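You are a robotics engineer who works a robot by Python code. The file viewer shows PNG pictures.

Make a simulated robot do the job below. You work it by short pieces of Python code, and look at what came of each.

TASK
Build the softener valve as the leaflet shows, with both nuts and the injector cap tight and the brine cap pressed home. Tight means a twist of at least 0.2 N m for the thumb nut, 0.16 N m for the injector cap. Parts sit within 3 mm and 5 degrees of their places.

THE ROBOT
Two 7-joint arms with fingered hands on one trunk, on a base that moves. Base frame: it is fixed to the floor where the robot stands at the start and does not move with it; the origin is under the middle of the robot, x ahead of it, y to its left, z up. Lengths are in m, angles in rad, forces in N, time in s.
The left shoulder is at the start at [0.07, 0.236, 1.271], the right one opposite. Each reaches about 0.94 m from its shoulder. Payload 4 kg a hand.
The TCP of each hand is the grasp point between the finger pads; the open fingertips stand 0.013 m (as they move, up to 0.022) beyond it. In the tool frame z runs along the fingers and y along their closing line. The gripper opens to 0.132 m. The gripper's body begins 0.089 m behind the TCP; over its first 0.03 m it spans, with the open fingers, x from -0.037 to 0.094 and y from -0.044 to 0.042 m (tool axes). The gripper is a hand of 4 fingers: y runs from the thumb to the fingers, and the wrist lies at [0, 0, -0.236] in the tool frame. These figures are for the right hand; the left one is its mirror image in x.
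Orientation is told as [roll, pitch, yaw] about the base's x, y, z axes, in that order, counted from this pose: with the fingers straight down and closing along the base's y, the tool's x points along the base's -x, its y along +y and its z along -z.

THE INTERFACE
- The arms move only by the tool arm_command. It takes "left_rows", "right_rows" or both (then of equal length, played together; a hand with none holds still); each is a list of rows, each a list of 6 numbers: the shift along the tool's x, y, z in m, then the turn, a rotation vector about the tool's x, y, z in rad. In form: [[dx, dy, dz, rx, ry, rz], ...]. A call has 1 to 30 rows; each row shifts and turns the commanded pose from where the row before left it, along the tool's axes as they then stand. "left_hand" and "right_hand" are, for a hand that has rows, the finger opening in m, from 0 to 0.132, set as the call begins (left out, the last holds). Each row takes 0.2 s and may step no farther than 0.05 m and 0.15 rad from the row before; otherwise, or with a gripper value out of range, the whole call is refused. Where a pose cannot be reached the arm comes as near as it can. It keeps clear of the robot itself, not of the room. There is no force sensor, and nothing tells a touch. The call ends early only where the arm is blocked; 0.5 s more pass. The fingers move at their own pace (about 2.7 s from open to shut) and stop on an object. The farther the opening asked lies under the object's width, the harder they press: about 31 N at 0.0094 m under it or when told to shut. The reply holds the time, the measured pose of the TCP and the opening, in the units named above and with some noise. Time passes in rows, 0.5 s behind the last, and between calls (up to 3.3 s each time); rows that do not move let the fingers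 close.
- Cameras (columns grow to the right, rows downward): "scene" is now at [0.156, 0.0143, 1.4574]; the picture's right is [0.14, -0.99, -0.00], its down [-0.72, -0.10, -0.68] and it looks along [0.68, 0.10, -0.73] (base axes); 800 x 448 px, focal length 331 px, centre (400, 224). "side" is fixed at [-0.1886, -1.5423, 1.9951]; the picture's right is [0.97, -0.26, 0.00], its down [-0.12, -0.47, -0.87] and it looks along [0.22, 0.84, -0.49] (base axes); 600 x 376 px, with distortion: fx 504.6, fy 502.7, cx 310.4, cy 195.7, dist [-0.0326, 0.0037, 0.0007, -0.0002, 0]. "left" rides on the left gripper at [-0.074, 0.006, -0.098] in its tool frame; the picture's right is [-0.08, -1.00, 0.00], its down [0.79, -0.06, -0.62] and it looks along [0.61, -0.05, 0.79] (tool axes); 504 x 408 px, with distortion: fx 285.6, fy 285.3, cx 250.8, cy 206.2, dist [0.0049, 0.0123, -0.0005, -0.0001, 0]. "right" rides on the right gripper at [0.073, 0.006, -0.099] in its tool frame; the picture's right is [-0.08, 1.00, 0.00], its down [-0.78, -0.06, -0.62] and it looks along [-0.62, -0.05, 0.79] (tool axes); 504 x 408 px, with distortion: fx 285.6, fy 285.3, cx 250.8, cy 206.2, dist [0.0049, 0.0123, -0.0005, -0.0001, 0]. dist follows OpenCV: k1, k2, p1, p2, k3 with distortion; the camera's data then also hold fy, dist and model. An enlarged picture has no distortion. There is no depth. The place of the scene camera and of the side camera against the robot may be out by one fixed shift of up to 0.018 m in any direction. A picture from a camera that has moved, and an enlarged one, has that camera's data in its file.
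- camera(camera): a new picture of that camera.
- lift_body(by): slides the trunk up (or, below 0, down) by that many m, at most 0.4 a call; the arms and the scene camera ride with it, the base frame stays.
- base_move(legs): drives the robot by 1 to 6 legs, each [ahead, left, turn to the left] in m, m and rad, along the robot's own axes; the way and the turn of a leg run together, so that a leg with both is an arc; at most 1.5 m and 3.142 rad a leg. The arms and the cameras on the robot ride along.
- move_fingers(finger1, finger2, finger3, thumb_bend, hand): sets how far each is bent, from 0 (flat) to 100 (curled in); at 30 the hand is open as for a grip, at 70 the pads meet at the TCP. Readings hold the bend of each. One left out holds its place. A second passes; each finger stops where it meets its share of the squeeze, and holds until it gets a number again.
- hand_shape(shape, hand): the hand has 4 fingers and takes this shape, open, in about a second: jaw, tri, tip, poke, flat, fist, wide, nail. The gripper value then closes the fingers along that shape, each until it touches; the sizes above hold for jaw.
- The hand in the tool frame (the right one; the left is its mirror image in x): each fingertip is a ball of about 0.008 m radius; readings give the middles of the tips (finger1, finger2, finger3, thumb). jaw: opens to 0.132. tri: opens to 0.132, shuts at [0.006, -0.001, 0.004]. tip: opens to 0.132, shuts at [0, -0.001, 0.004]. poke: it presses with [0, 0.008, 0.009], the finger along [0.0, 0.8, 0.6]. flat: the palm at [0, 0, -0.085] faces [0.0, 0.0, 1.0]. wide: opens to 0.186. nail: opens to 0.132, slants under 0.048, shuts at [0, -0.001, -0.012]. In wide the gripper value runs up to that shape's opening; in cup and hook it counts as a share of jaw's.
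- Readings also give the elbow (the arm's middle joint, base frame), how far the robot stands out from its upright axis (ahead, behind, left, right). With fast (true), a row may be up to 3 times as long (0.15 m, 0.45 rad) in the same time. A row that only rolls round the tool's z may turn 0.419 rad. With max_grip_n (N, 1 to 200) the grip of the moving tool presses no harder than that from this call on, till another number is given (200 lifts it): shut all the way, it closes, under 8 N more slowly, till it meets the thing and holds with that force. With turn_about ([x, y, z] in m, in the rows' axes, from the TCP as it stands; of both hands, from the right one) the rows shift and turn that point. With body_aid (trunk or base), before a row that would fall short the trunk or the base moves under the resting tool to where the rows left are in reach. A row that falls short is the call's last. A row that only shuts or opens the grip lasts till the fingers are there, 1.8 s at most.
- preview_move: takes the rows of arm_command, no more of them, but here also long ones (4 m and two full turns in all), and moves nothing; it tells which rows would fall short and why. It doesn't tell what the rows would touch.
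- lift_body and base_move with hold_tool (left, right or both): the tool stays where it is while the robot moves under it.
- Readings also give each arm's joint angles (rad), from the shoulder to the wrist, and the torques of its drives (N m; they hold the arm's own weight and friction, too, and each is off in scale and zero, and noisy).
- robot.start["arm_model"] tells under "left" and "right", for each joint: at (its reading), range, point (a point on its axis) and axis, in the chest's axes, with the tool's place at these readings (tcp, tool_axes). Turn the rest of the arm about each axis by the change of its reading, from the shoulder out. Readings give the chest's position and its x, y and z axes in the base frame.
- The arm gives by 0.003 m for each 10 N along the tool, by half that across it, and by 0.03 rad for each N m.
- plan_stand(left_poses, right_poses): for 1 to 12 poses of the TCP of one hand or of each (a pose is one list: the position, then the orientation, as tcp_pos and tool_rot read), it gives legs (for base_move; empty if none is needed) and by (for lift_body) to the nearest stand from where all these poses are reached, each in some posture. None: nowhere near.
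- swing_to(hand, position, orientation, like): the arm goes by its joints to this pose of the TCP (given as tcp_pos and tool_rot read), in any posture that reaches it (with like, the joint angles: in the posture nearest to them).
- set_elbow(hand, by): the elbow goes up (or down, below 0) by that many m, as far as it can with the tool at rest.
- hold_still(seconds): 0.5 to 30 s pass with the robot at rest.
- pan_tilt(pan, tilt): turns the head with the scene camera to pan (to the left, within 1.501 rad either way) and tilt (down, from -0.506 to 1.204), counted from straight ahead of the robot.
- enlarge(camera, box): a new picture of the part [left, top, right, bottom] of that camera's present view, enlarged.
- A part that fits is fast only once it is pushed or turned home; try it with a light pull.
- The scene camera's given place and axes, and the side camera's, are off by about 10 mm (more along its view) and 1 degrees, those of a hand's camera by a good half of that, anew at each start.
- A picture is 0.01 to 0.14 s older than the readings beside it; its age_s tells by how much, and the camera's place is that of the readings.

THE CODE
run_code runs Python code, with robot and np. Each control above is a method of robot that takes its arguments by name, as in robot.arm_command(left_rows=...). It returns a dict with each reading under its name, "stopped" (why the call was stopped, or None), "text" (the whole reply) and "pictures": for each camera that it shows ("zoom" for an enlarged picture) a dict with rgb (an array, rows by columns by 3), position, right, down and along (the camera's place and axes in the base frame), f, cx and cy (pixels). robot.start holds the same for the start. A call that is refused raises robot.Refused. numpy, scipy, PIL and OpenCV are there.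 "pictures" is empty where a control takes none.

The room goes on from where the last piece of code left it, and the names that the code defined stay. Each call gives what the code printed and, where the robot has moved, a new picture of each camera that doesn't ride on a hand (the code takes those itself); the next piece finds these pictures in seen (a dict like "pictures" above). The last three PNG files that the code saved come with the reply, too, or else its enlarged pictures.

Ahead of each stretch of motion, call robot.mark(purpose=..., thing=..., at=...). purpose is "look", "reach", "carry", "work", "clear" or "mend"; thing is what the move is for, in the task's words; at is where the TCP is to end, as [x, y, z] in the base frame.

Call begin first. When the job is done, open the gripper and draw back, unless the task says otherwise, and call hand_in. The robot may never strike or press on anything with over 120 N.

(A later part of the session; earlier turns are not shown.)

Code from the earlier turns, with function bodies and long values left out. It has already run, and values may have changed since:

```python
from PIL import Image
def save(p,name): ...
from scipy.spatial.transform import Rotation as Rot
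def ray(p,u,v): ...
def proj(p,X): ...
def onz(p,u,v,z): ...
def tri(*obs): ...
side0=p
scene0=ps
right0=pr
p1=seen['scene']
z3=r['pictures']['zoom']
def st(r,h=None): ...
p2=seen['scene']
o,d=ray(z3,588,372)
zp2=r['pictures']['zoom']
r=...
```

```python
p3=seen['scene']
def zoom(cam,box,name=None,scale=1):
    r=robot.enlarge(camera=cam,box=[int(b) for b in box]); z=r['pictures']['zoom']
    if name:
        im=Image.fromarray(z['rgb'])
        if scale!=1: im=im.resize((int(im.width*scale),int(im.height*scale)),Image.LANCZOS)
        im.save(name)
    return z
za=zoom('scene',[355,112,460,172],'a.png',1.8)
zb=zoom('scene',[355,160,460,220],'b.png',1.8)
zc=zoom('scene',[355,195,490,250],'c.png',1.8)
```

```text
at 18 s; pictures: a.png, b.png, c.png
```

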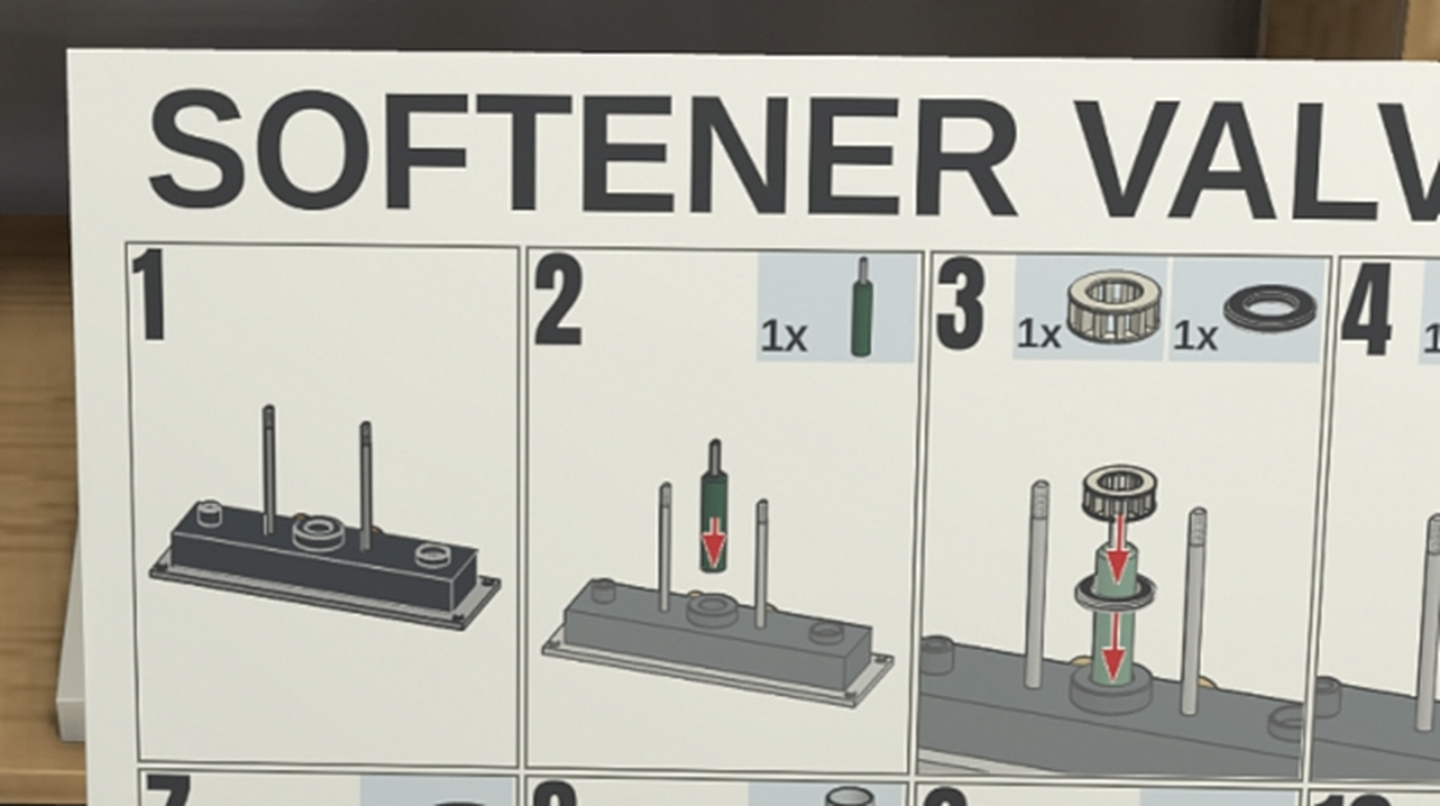

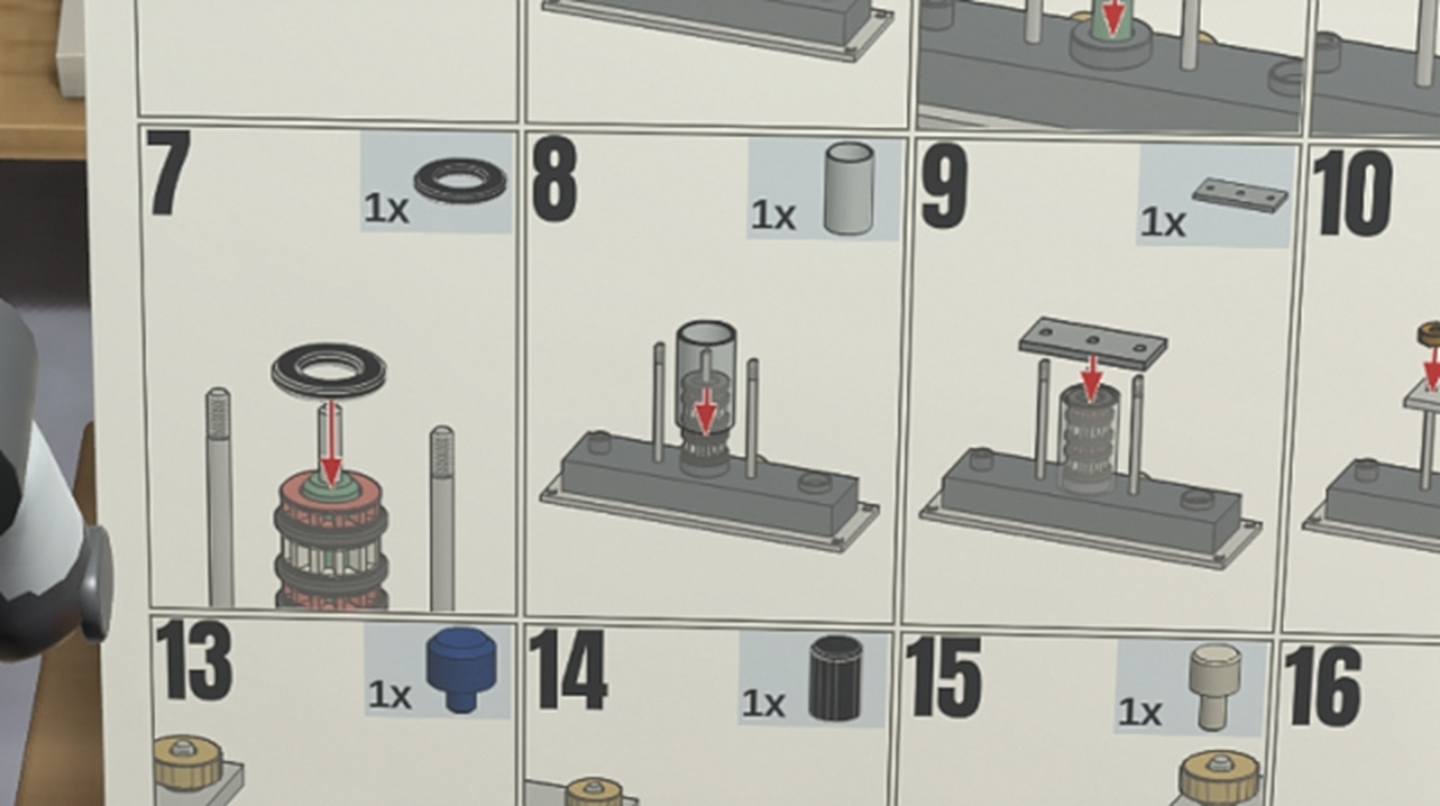

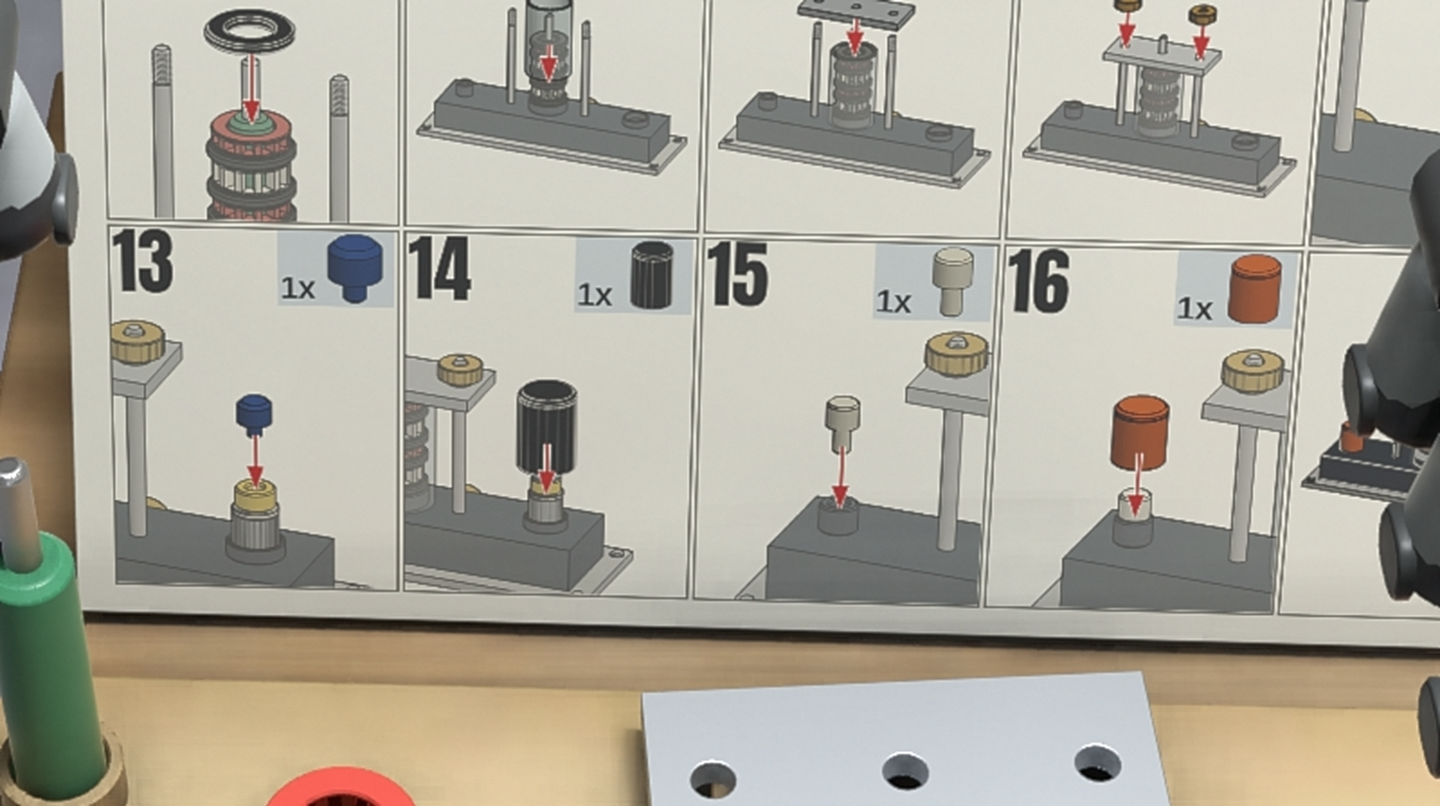

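```python
za=zoom('scene',[440,120,550,182],'a.png',1.8)
zb3=zoom('scene',[325,228,455,301],'b.png',1.8)
zc3=zoom('scene',[450,248,580,330],'c.png',1.8)
```

```text
at 18 s; pictures: a.png, b.png, c.png
```

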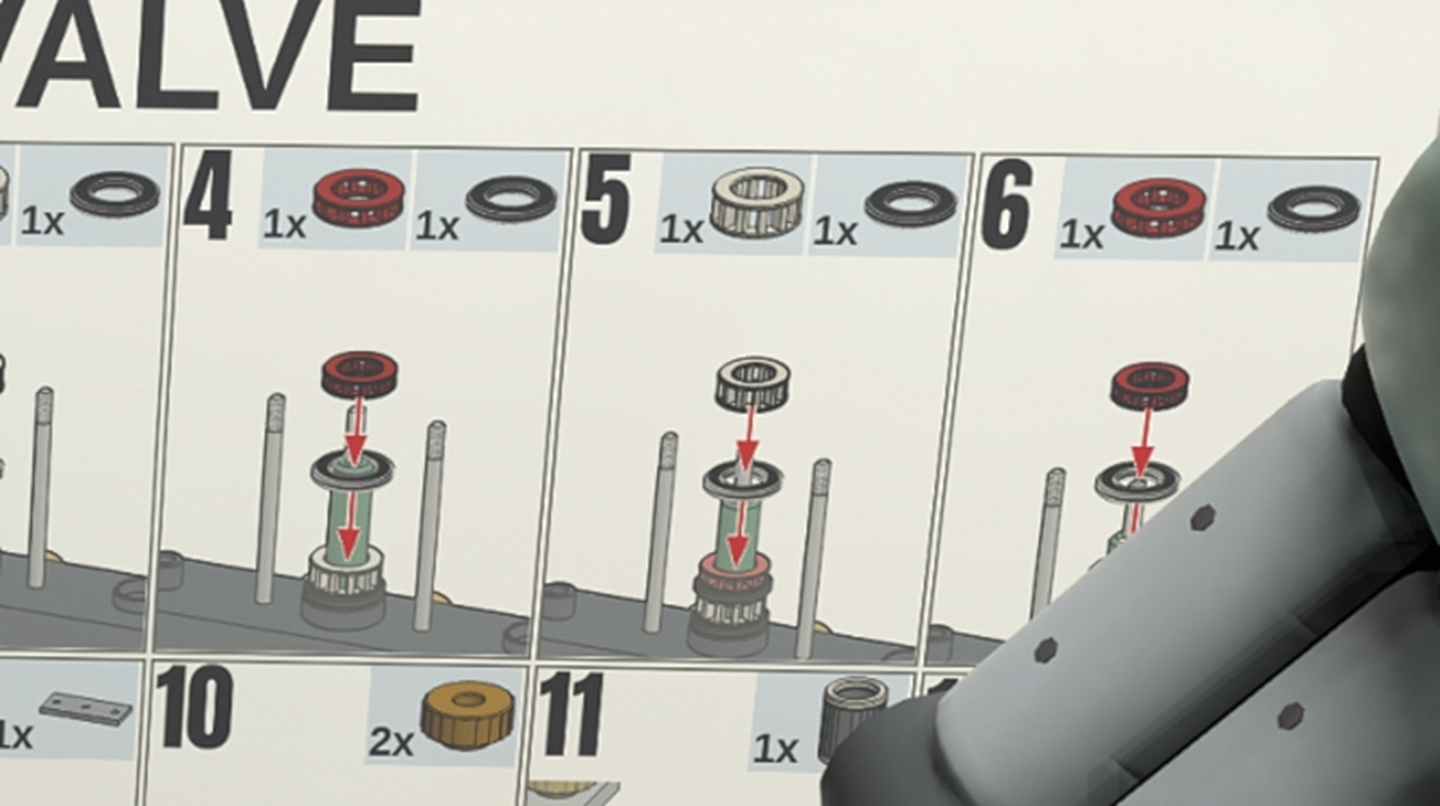

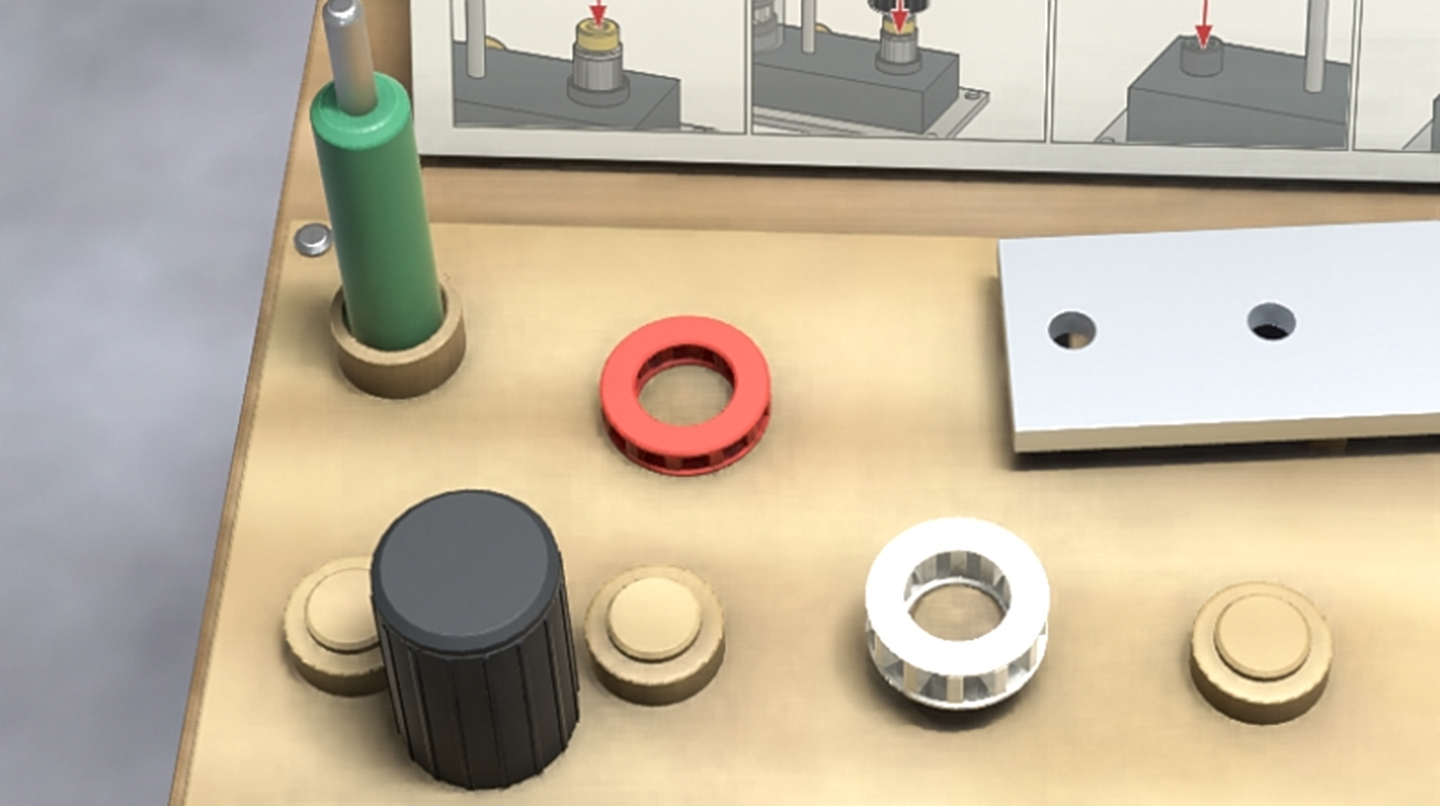

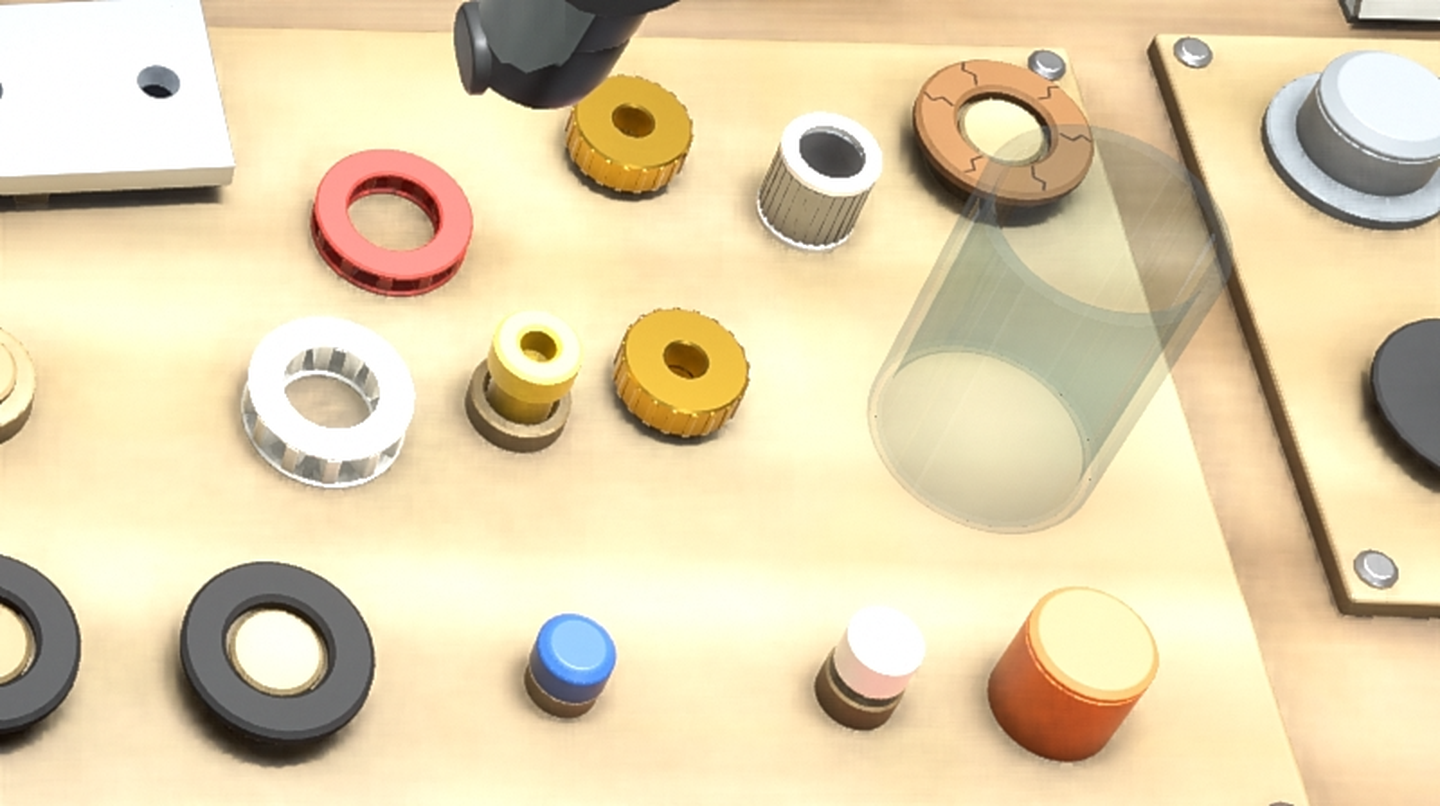

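```python
zd3=zoom('scene',[328,310,488,400],'a.png',1.8)
ze3=zoom('scene',[335,280,465,340],'b.png',1.8)
r=robot.camera(camera='right'); right3=r['pictures']['right']
Image.fromarray(right3['rgb'][::-1,::-1]).resize((1008,816),Image.LANCZOS).save('c.png')
```

```text
at 18 s; pictures: a.png, b.png, c.png
```

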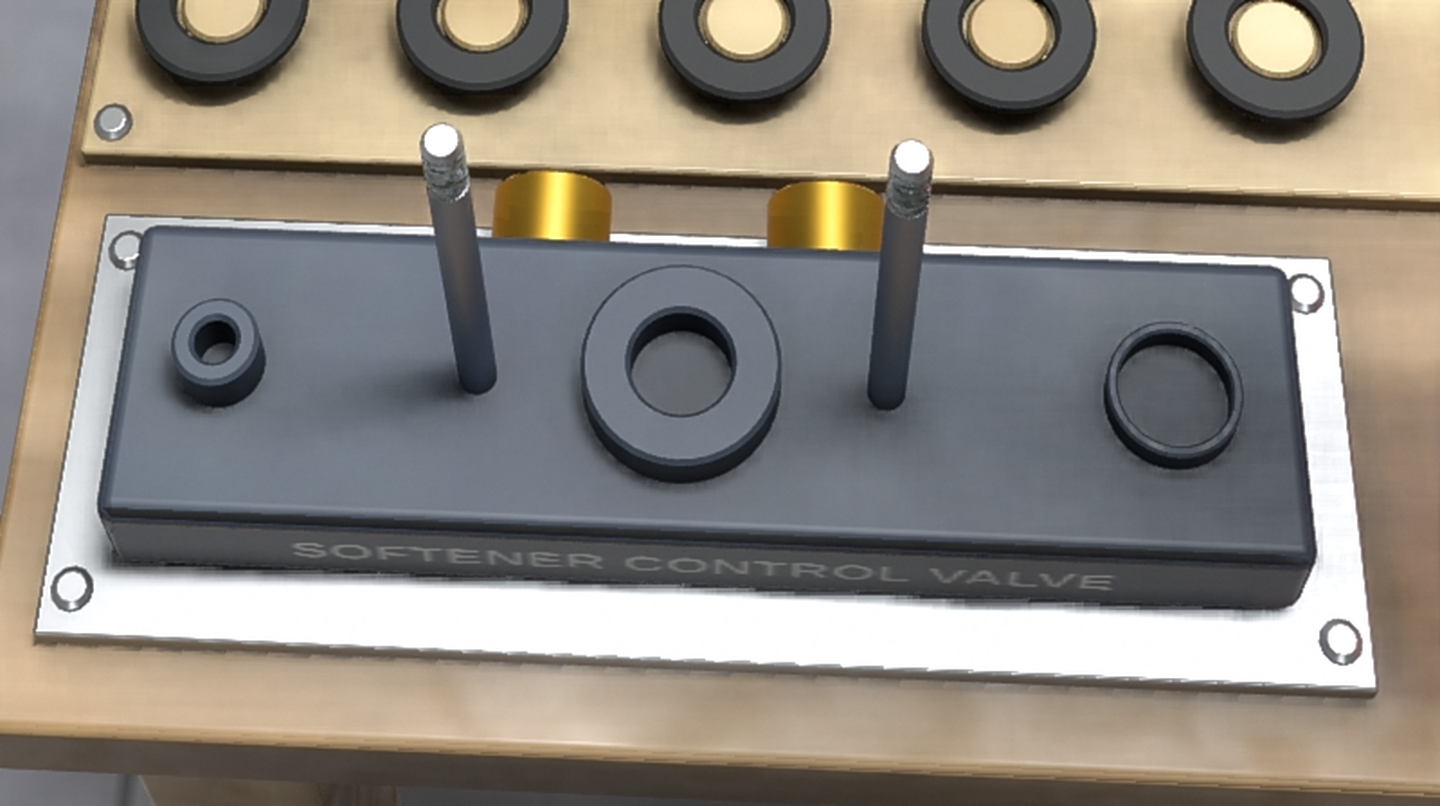

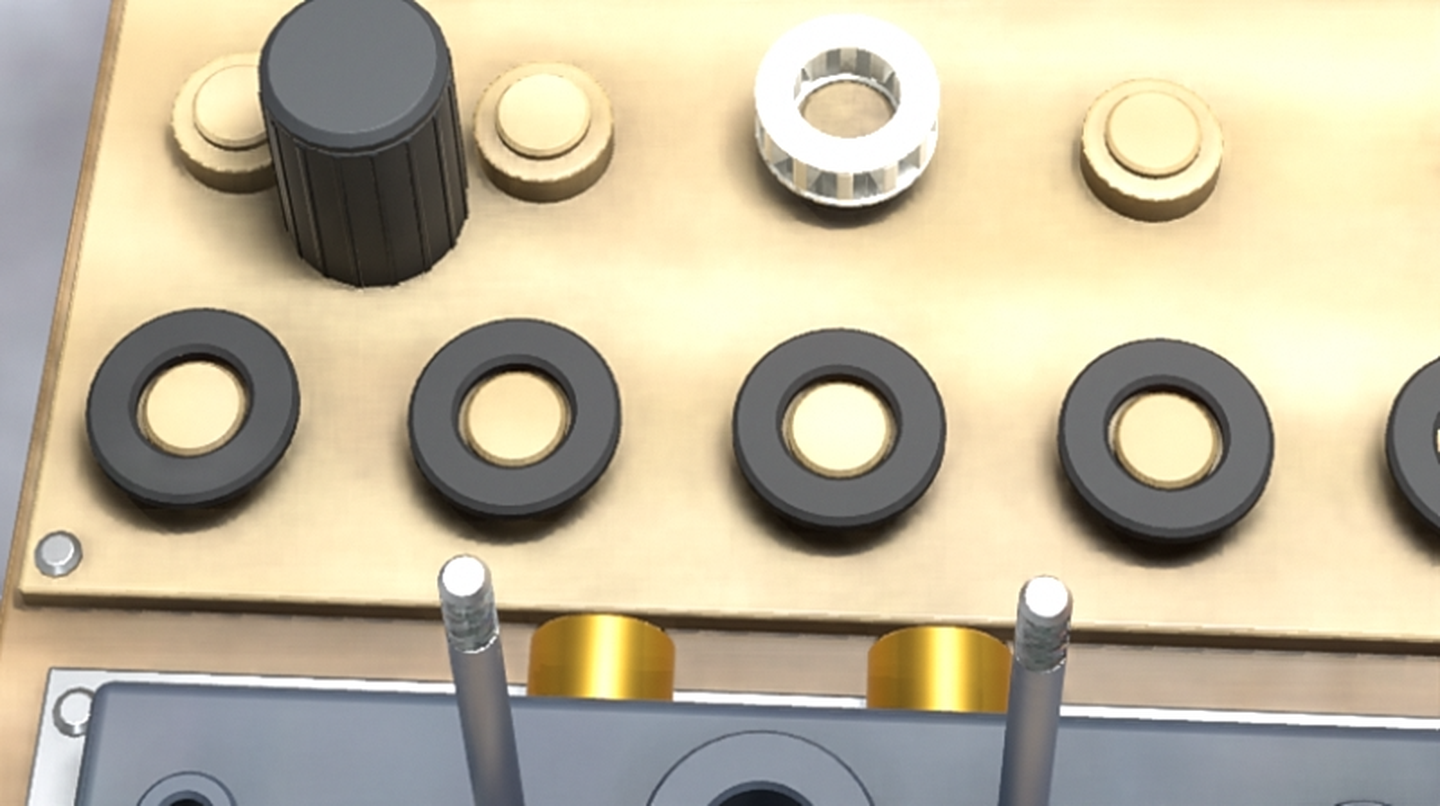

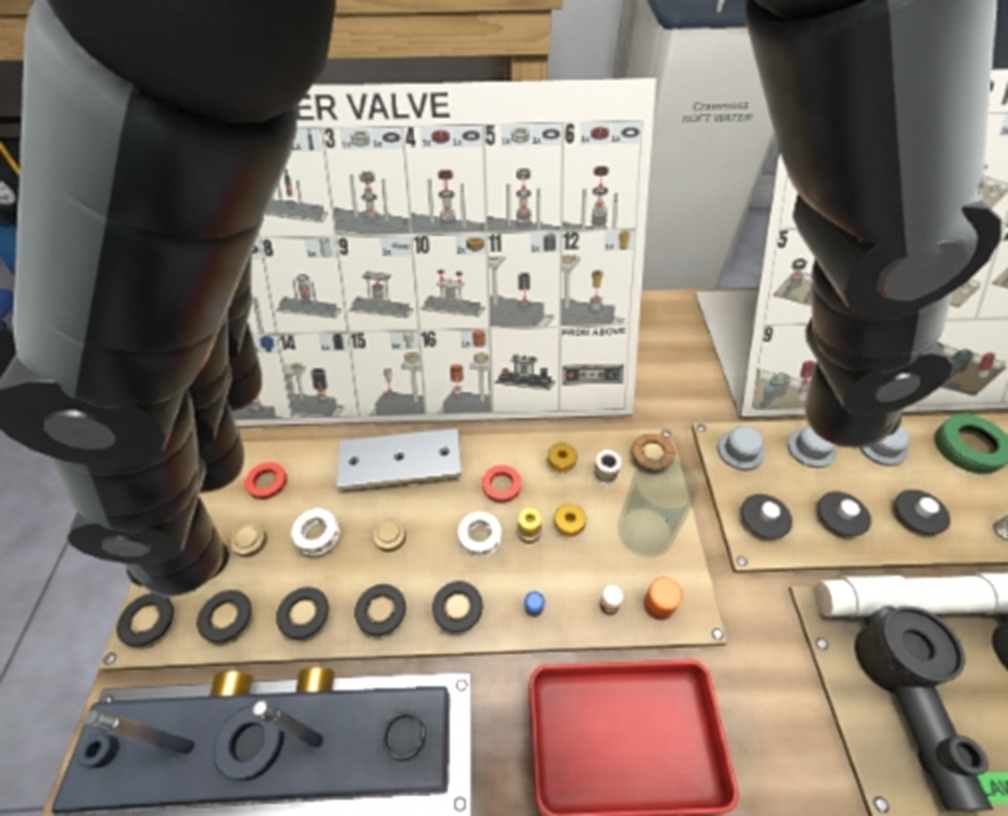

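```python
import time
t0=time.time()
for i in range(5):
    r=robot.camera(camera='right'); p=r['pictures']['right']
    print(p['position'],p['along'],[k for k in r.keys()] if i==0 else '')
for i in range(4):
    r=robot.camera(camera='scene'); p=r['pictures']['scene']
    print(p['position'],p['along'],p['right'])
print(time.time()-t0)
print(r['text'])
for z in (zb3,zc3,zd3): print({k:v for k,v in z.items() if k!='rgb'})
r=robot.preview_move(right_rows=[[0,0,0.1,0,0,0]]); print(r.keys(), r['text'])
```

```text
[0.873  0.1161 1.288 ] [-0.6141 -0.0291 -0.7887] ['stopped', 'text', 'taken', 'pictures']
[0.873  0.1161 1.288 ] [-0.6141 -0.0291 -0.7887] 
[0.873  0.1161 1.288 ] [-0.6141 -0.0291 -0.7887] 
[0.873  0.1161 1.288 ] [-0.6141 -0.0291 -0.7887] 
[0.873  0.1161 1.288 ] [-0.6141 -0.0291 -0.7887] 
[ 1.0417 -0.017   1.4539] [-0.6521 -0.0813 -0.7538] [-0.1236  0.9923 -0.0001]
[ 1.0417 -0.017   1.4539] [-0.6521 -0.0813 -0.7538] [-0.1236  0.9923 -0.0001]
[ 1.0417 -0.017   1.4539] [-0.6521 -0.0813 -0.7538] [-0.1236  0.9923 -0.0001]
[ 1.0417 -0.017   1.4539] [-0.6521 -0.0813 -0.7538] [-0.1236  0.9923 -0.0001]
6.154521226882935
taken
{'position': array([ 1.0417, -0.017 ,  1.4539]), 'right': array([-0.1236,  0.9923, -0.0001]), 'down': array([ 0.748 ,  0.0931, -0.6571]), 'along': array([-0.6521, -0.0813, -0.7538]), 'f': 2032.6, 'cx': 461.4, 'cy': -24.5, 'age_s': 0.037}
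{'position': array([ 1.0417, -0.017 ,  1.4539]), 'right': array([-0.1236,  0.9923, -0.0001]), 'down': array([ 0.748 ,  0.0931, -0.6571]), 'along': array([-0.6521, -0.0813, -0.7538]), 'f': 1809.5, 'cx': -228.3, 'cy': -131.1, 'age_s': 0.037}
{'position': array([ 1.0417, -0.017 ,  1.4539]), 'right': array([-0.1236,  0.9923, -0.0001]), 'down': array([ 0.748 ,  0.0931, -0.6571]), 'along': array([-0.6521, -0.0813, -0.7538]), 'f': 1648.7, 'cx': 360.2, 'cy': -428.1, 'age_s': 0.037}
dict_keys(['stopped', 'text', 'every row is in reach', 'right fingertips at the last pose, as now bent (base frame)', 'pictures']) every row is in reach
right fingertips at the last pose, as now bent (base frame): [[0.832, 0.041, 1.085], [0.809, 0.038, 1.085], [0.786, 0.035, 1.085], [0.791, 0.186, 1.086]]
at 18 s; pictures: scene, side
```

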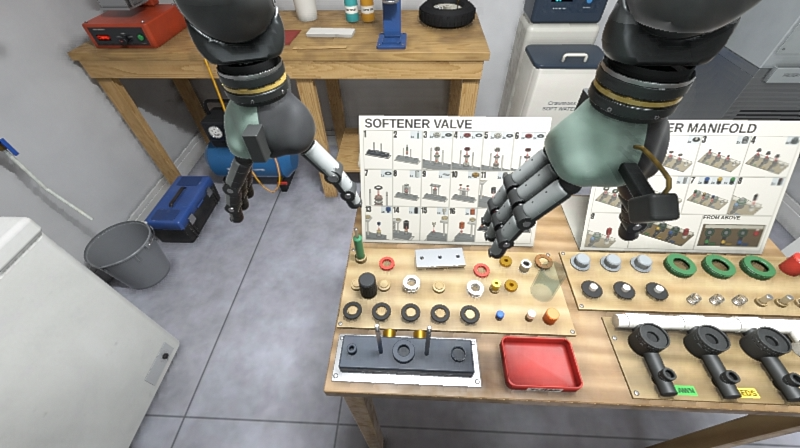

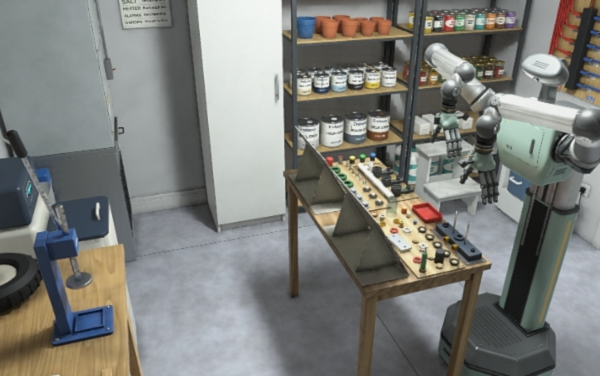

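```python
zs1=zoom('side',[395,215,495,278],'a.png',2.2)
zr1=zoom('right',[120,30,330,200],'b.png',2.2)
zr2=zoom('right',[260,0,470,170],'c.png',2.2)
print(zs1['rgb'].shape,zs1['f'],zr1['f'])
```

```text
(377, 600, 3) 2987.0 686.5
at 18 s; pictures: a.png, b.png, c.png
```

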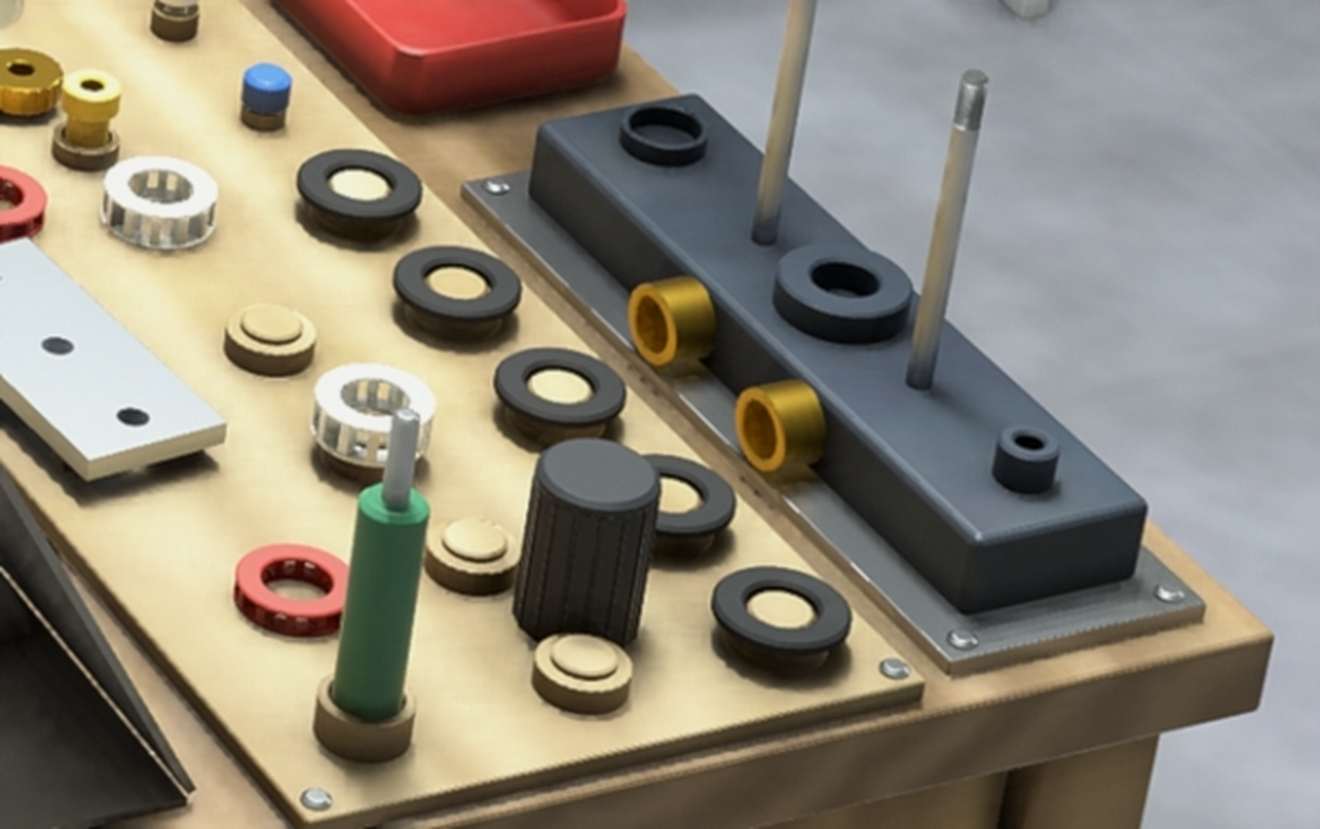

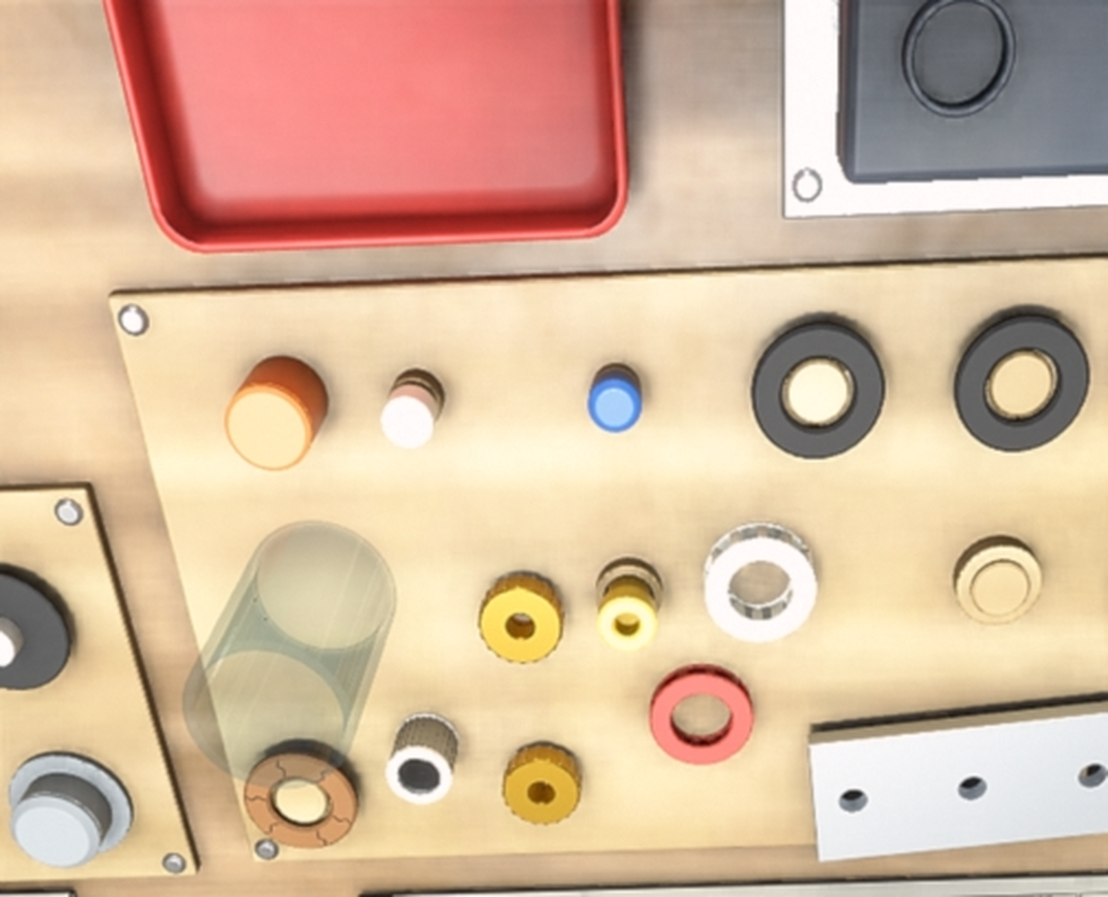

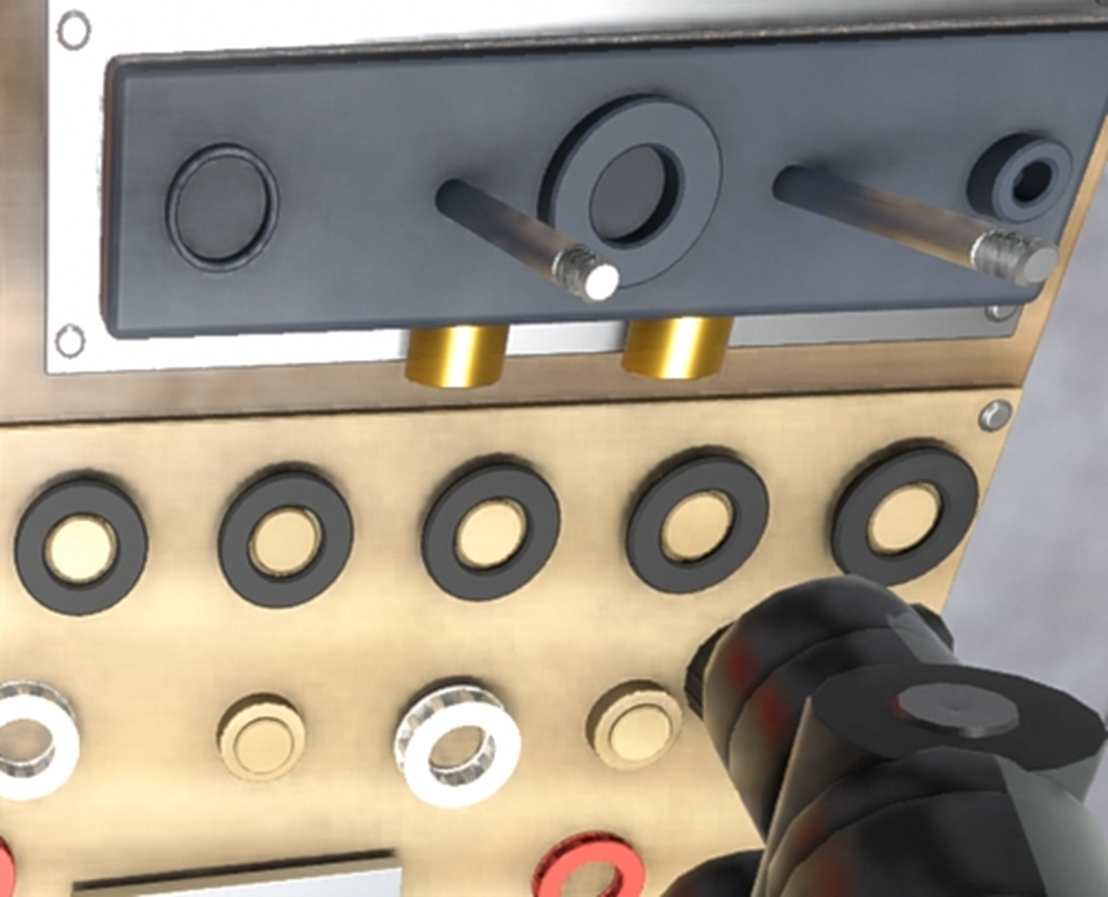

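```python
zs2=zoom('side',[362,190,462,253],'a.png',2.2)
im=Image.fromarray(zp2['rgb']).resize((1440,806),Image.LANCZOS); im.save('b.png')
```

```text
at 18 s; pictures: a.png, b.png
```

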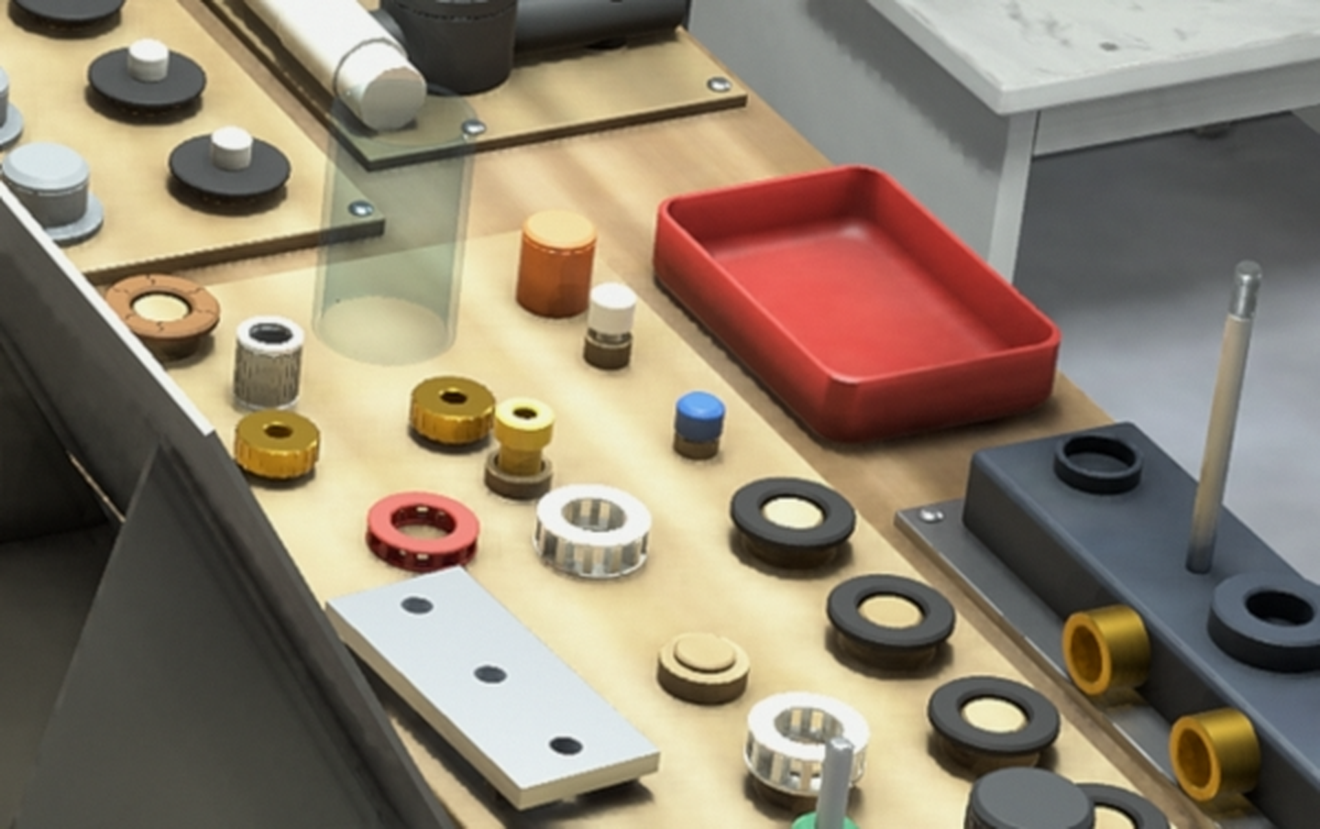

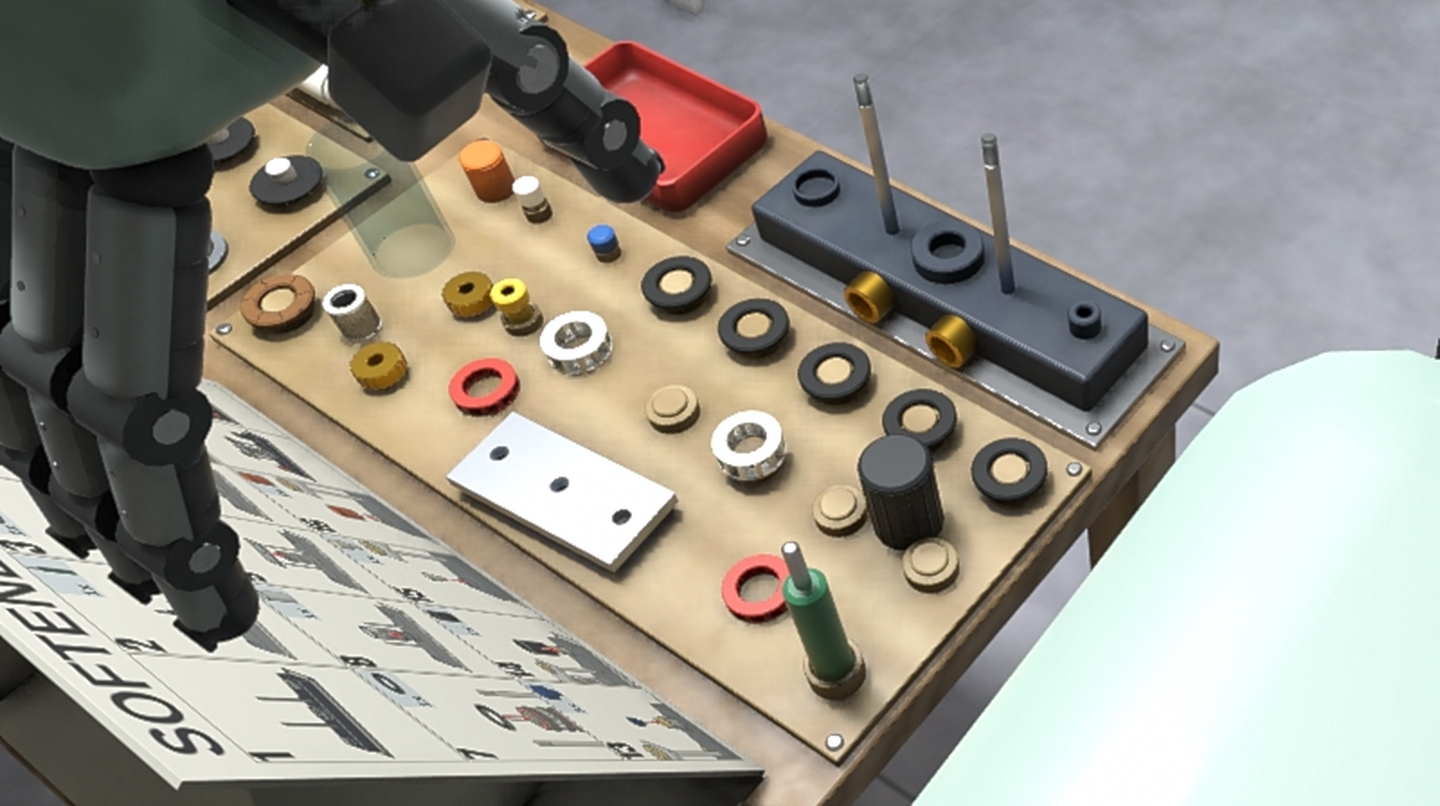

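```python
from scipy.optimize import least_squares
IM=dict(zb3=(zb3,1.8,'S3'),zc3=(zc3,1.8,'S3'),zd3=(zd3,1.8,'S3'),ze3=(ze3,1.8,'S3'),zs1=(zs1,2.2,'side'),zs2=(zs2,2.2,'side'),zp2=(zp2,1.8,'S2'),zr1=(zr1,2.2,'R3'),zr2=(zr2,2.2,'R3'))
OB=dict(
sA=dict(ze3=(58,552),zs1=(894,666),zp2=(1074,468),zr2=(995,415),zd3=(112,120)),
sB=dict(zb3=(312,238),zs1=(317,797),zp2=(834,741)),
sC=dict(zc3=(1046,63),zp2=(223,328),zr1=(265,849)),
b1=dict(zd3=(71,588),zs1=(1168,591),zp2=(1167,345)),
b2=dict(zd3=(125,248),zs1=(962,637),zp2=(1094,428),zr2=(999,308)),
b3=dict(zd3=(1305,293),zs1=(497,185),zs2=(931,514),zp2=(743,241),zr1=(807,185),zr2=(70,341)),
b4=dict(zd3=(1340,641),zr2=(73,30)),
g1=dict(ze3=(192,407),zs1=(781,608),zp2=(1009,468),zr2=(903,517)),
g2=dict(ze3=(515,416),zp2=(920,418),zr2=(696,525)),
g3=dict(ze3=(838,428),zs1=(558,385),zs2=(994,715),zp2=(834,371),zr2=(490,533)),
g4=dict(ze3=(1166,438),zs1=(458,283),zs2=(890,610),zp2=(753,325),zr2=(284,541),zr1=(1021,384)),
g5=dict(zc3=(277,648),zs1=(360,184),zs2=(792,512),zp2=(676,282),zr2=(80,549),zr1=(817,391)),
e1=dict(zs1=(584,657),zp2=(929,560),zb3=(352,605)),
e2=dict(zb3=(655,616),zs1=(476,539),zp2=(838,506),zr2=(641,732)),
e3=dict(zb3=(1263,633),zs1=(271,323),zs2=(704,651),zp2=(672,403),zr2=(261,745),zr1=(1001,587)),
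studL=dict(zd3=(441,140),ze3=(464,576),zs1=(975,75),zp2=(989,137),zr2=(1040,261)),
studR=dict(zd3=(912,156),ze3=(1045,596),zs2=(1248,267),zp2=(861,78),zr2=(601,282)),
studLb=dict(zd3=(477,377),zs1=(919,380),zp2=(1007,288)),
studRb=dict(zd3=(886,393),zs1=(764,236),zs2=(1198,565),zp2=(892,229)),
collar=dict(zd3=(681,361),zs1=(844,276),zp2=(947,243),zr2=(636,192)),
boss=dict(zd3=(214,339),zs1=(1028,442),zp2=(1084,312),zr2=(1033,181)),
iring=dict(zd3=(1174,386),zs1=(664,125),zs2=(1099,457),zp2=(815,183),zr2=(223,208),zr1=(959,55)),
h1=dict(zb3=(1072,330),zs1=(133,416),zs2=(566,745),zp2=(621,517),zr1=(1093,775)),
h2=dict(zb3=(1271,321),zs1=(57,345),zs2=(489,674),zp2=(559,484),zr1=(972,787)),
h3=dict(zc3=(158,82),zs2=(417,605),zp2=(499,453),zr1=(853,800)),
stem=dict(zb3=(341,10),zs1=(407,413),zs2=(840,743),zp2=(790,548)),
piston=dict(zb3=(360,106),zs1=(395,503),zp2=(803,583)),
red1=dict(zb3=(686,385),zs1=(294,576),zp2=(756,584)),
red2=dict(zc3=(393,213),zs2=(423,517),zp2=(483,382),zr1=(700,718)),
white1=dict(zb3=(958,595),zs1=(375,394),zs2=(809,721),zp2=(747,438),zr2=(461,757)),
white2=dict(zc3=(331,387),zs1=(161,182),zs2=(595,510),zp2=(574,334),zr1=(759,588)),
bcap=dict(zb3=(466,564),zs1=(596,471),zp2=(893,461)),
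nut1=dict(zc3=(685,358),zs2=(453,397),zp2=(466,288),zr1=(520,625)),
nut2=dict(zc3=(634,120),zs2=(278,431),zp2=(375,360),zr1=(540,792)),
yellow=dict(zc3=(538,347),zs1=(92,86),zs2=(525,413),zp2=(508,291),zr1=(627,625)),
screen=dict(zc3=(832,153),zs2=(270,333),zp2=(343,299),zr1=(418,775)),
blue=dict(zc3=(576,645),zs1=(267,74),zs2=(701,402),zp2=(601,235),zr1=(615,407)),
wvalve=dict(zc3=(887,640),zs2=(614,294),zp2=(526,186),zr1=(408,422)),
ocap=dict(zc3=(1095,642),zs2=(559,229),zp2=(481,156),zr1=(269,426)),
brown=dict(zc3=(1001,131),zs2=(160,308),zp2=(278,300),zr1=(301,801)),
tubeb=dict(zc3=(980,437),zs2=(385,328),zp2=(413,249),zr1=(325,587)),
tubet=dict(zc3=(1108,225),zs2=(405,122),zr1=(268,722)),
screenb=dict(zc3=(811,203),zs2=(266,395)),
ocapb=dict(zc3=(1055,702),zs2=(553,297)),
)
def corr(p,d):
    # d: shift and turn in the camera's own axes
    R=np.array([p['right'],p['down'],p['along']]).T
    U,_,Vt=np.linalg.svd(R);R=U@Vt
    q=dict(p); q['position']=np.array(p['position'])+R@d[:3]
    R2=R@Rot.from_rotvec(d[3:6]).as_matrix()
    q['right'],q['down'],q['along']=R2.T
    return q
names=list(OB); views=['S3','S2','side','R3']
X0=np.array([tri(*[(IM[k][0],u/IM[k][1],v/IM[k][1]) for k,(u,v) in OB[n].items()])[0] for n in names])
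def unpack(x):
    return {v:x[6*i:6*i+6] for i,v in enumerate(views)},dict(zip(names,x[24:].reshape(-1,3)))
def res(x,show=False):
    D,P=unpack(x); out=[]
    C={k:corr(IM[k][0],D[IM[k][2]]) for k in IM}
    for n in names:
        for k,(u,v) in OB[n].items():
            e=(proj(C[k],P[n])[0]*IM[k][1]-[u,v]); out+=list(e/1.2)
            if show and np.abs(e).max()>2.5: print(n,k,e)
    for v,(a,b) in dict(S3=(.01,.015),S2=(.01,.015),side=(.012,.015),R3=(.004,.006)).items():
        out+=list(D[v][:3]/a)+list(D[v][3:]/b)
    out+=list((D['S3'][:3]-D['S2'][:3])/0.006)+list((D['S3'][3:]-D['S2'][3:])/0.004)
    for grp in (['sA','sB','sC'],['b1','b2','b3','b4'],['g1','g2','g3','g4','g5','e1','e2','e3','brown'],['studL','studR'],['h1','h2','h3']):
        zs=np.array([P[g][2] for g in grp]); out+=list((zs-zs.mean())/0.0002)
    for a,b in (('studL','studLb'),('studR','studRb')): out+=list((P[a]-P[b])[:2]/0.0004)
    return np.array(out)
sol=least_squares(res,np.r_[np.zeros(24),X0.ravel()],loss='soft_l1',x_scale=0.001)
D0,P0=unpack(sol.x); res(sol.x,True)
print(D0)
d=P0['g5']-P0['g1']; print('ang',np.arctan2(d[1],d[0])-np.pi/2); d=P0['iring']-P0['boss']; print(np.arctan2(d[1],d[0])-np.pi/2)
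TH=np.arctan2(d[1],d[0])+np.pi/2
RW=Rot.from_euler('z',TH).as_matrix(); OW=np.array([P0['collar'][0],P0['collar'][1],0])
def toW(X): return (np.array(X)-OW)@RW
def toB(X): return np.array(X)@RW.T+OW
for n in names: print(n,(toW(P0[n])*1000).round(1))
print('robot',toW([1.196,0.0015,0]),TH)
```

```text
b2 zr2 [ 3.176  -3.1328]
e1 zs1 [-0.9166 -2.7892]
e2 zp2 [-0.2183 -3.4869]
e3 zp2 [-2.7806 -1.3018]
e3 zr2 [2.5198 1.502 ]
iring zs2 [-0.4811 -2.8646]
red2 zs2 [1.5428 3.2163]
tubet zs2 [-1.839  -5.4098]
tubet zr1 [-0.6513 -7.7647]
screenb zs2 [-2.0549 -8.1743]
{'S3': array([-0.0059,  0.0065, -0.0145,  0.0197, -0.0132,  0.0102]), 'S2': array([-0.0058,  0.0082, -0.0185,  0.0159, -0.0148,  0.0102]), 'side': array([ 0.0119,  0.0057,  0.0164,  0.003 , -0.0036, -0.0056]), 'R3': array([-0.0018, -0.0016, -0.0011, -0.002 ,  0.0051,  0.0045])}
ang 0.08230244898251082
0.08103424008101845
sA [ 65.  132.  827.5]
sB [254.5 132.1 827.7]
sC [ 254.6 -331.7  827.6]
b1 [-35.2 124.2 824.8]
b2 [ 36.6 124.4 824.9]
b3 [  36.1 -133.9  824.7]
b4 [ -35.3 -133.8  824.8]
g1 [ 89.6 109.2 837.7]
g2 [ 89.8  49.1 837.6]
g3 [ 89.7 -10.9 837.6]
g4 [ 89.8 -71.1 837.7]
g5 [  89.9 -131.1  837.7]
e1 [155.8 109.5 837.4]
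e2 [155.2  49.2 837.5]
e3 [155.4 -71.  837.2]
studL [ -0.   41.8 962.7]
studR [  0.2 -41.5 962.5]
studLb [ -0.1  41.8 854.2]
studRb [ -0.1 -41.6 854.2]
collar [  0.    0.  865.8]
boss [  0.5  94.6 867. ]
iring [  0.5 -99.1 860.8]
h1 [224.5 -33.5 841.9]
h2 [228.2 -75.1 841.9]
h3 [ 231.7 -116.5  841.9]
stem [226.1 109.1 936.7]
piston [226.4 108.9 907.2]
red1 [213.4  46.5 834.7]
red2 [ 201.2 -169.   834.8]
white1 [155.  -11.2 849.1]
white2 [ 151.3 -148.8  840.2]
bcap [139.7  80.7 878.8]
nut1 [ 161.4 -226.6  839.6]
nut2 [ 225.5 -226.3  839.7]
yellow [ 155.2 -191.2  852.7]
screen [ 209.7 -265.5  851. ]
blue [  89.9 -190.9  844. ]
wvalve [  89.6 -251.2  850.9]
ocap [  88.8 -291.2  853.9]
brown [ 227.  -311.4  837.6]
tubeb [ 151.7 -291.6  826.8]
tubet [ 152.  -292.7  908.4]
screenb [ 210.1 -266.   830. ]
ocapb [  88.8 -291.5  827.6]
robot [-0.3725 -0.0248  0.    ] 3.2226268936708116
at 18 s; pictures: none, as the robot has not moved
```

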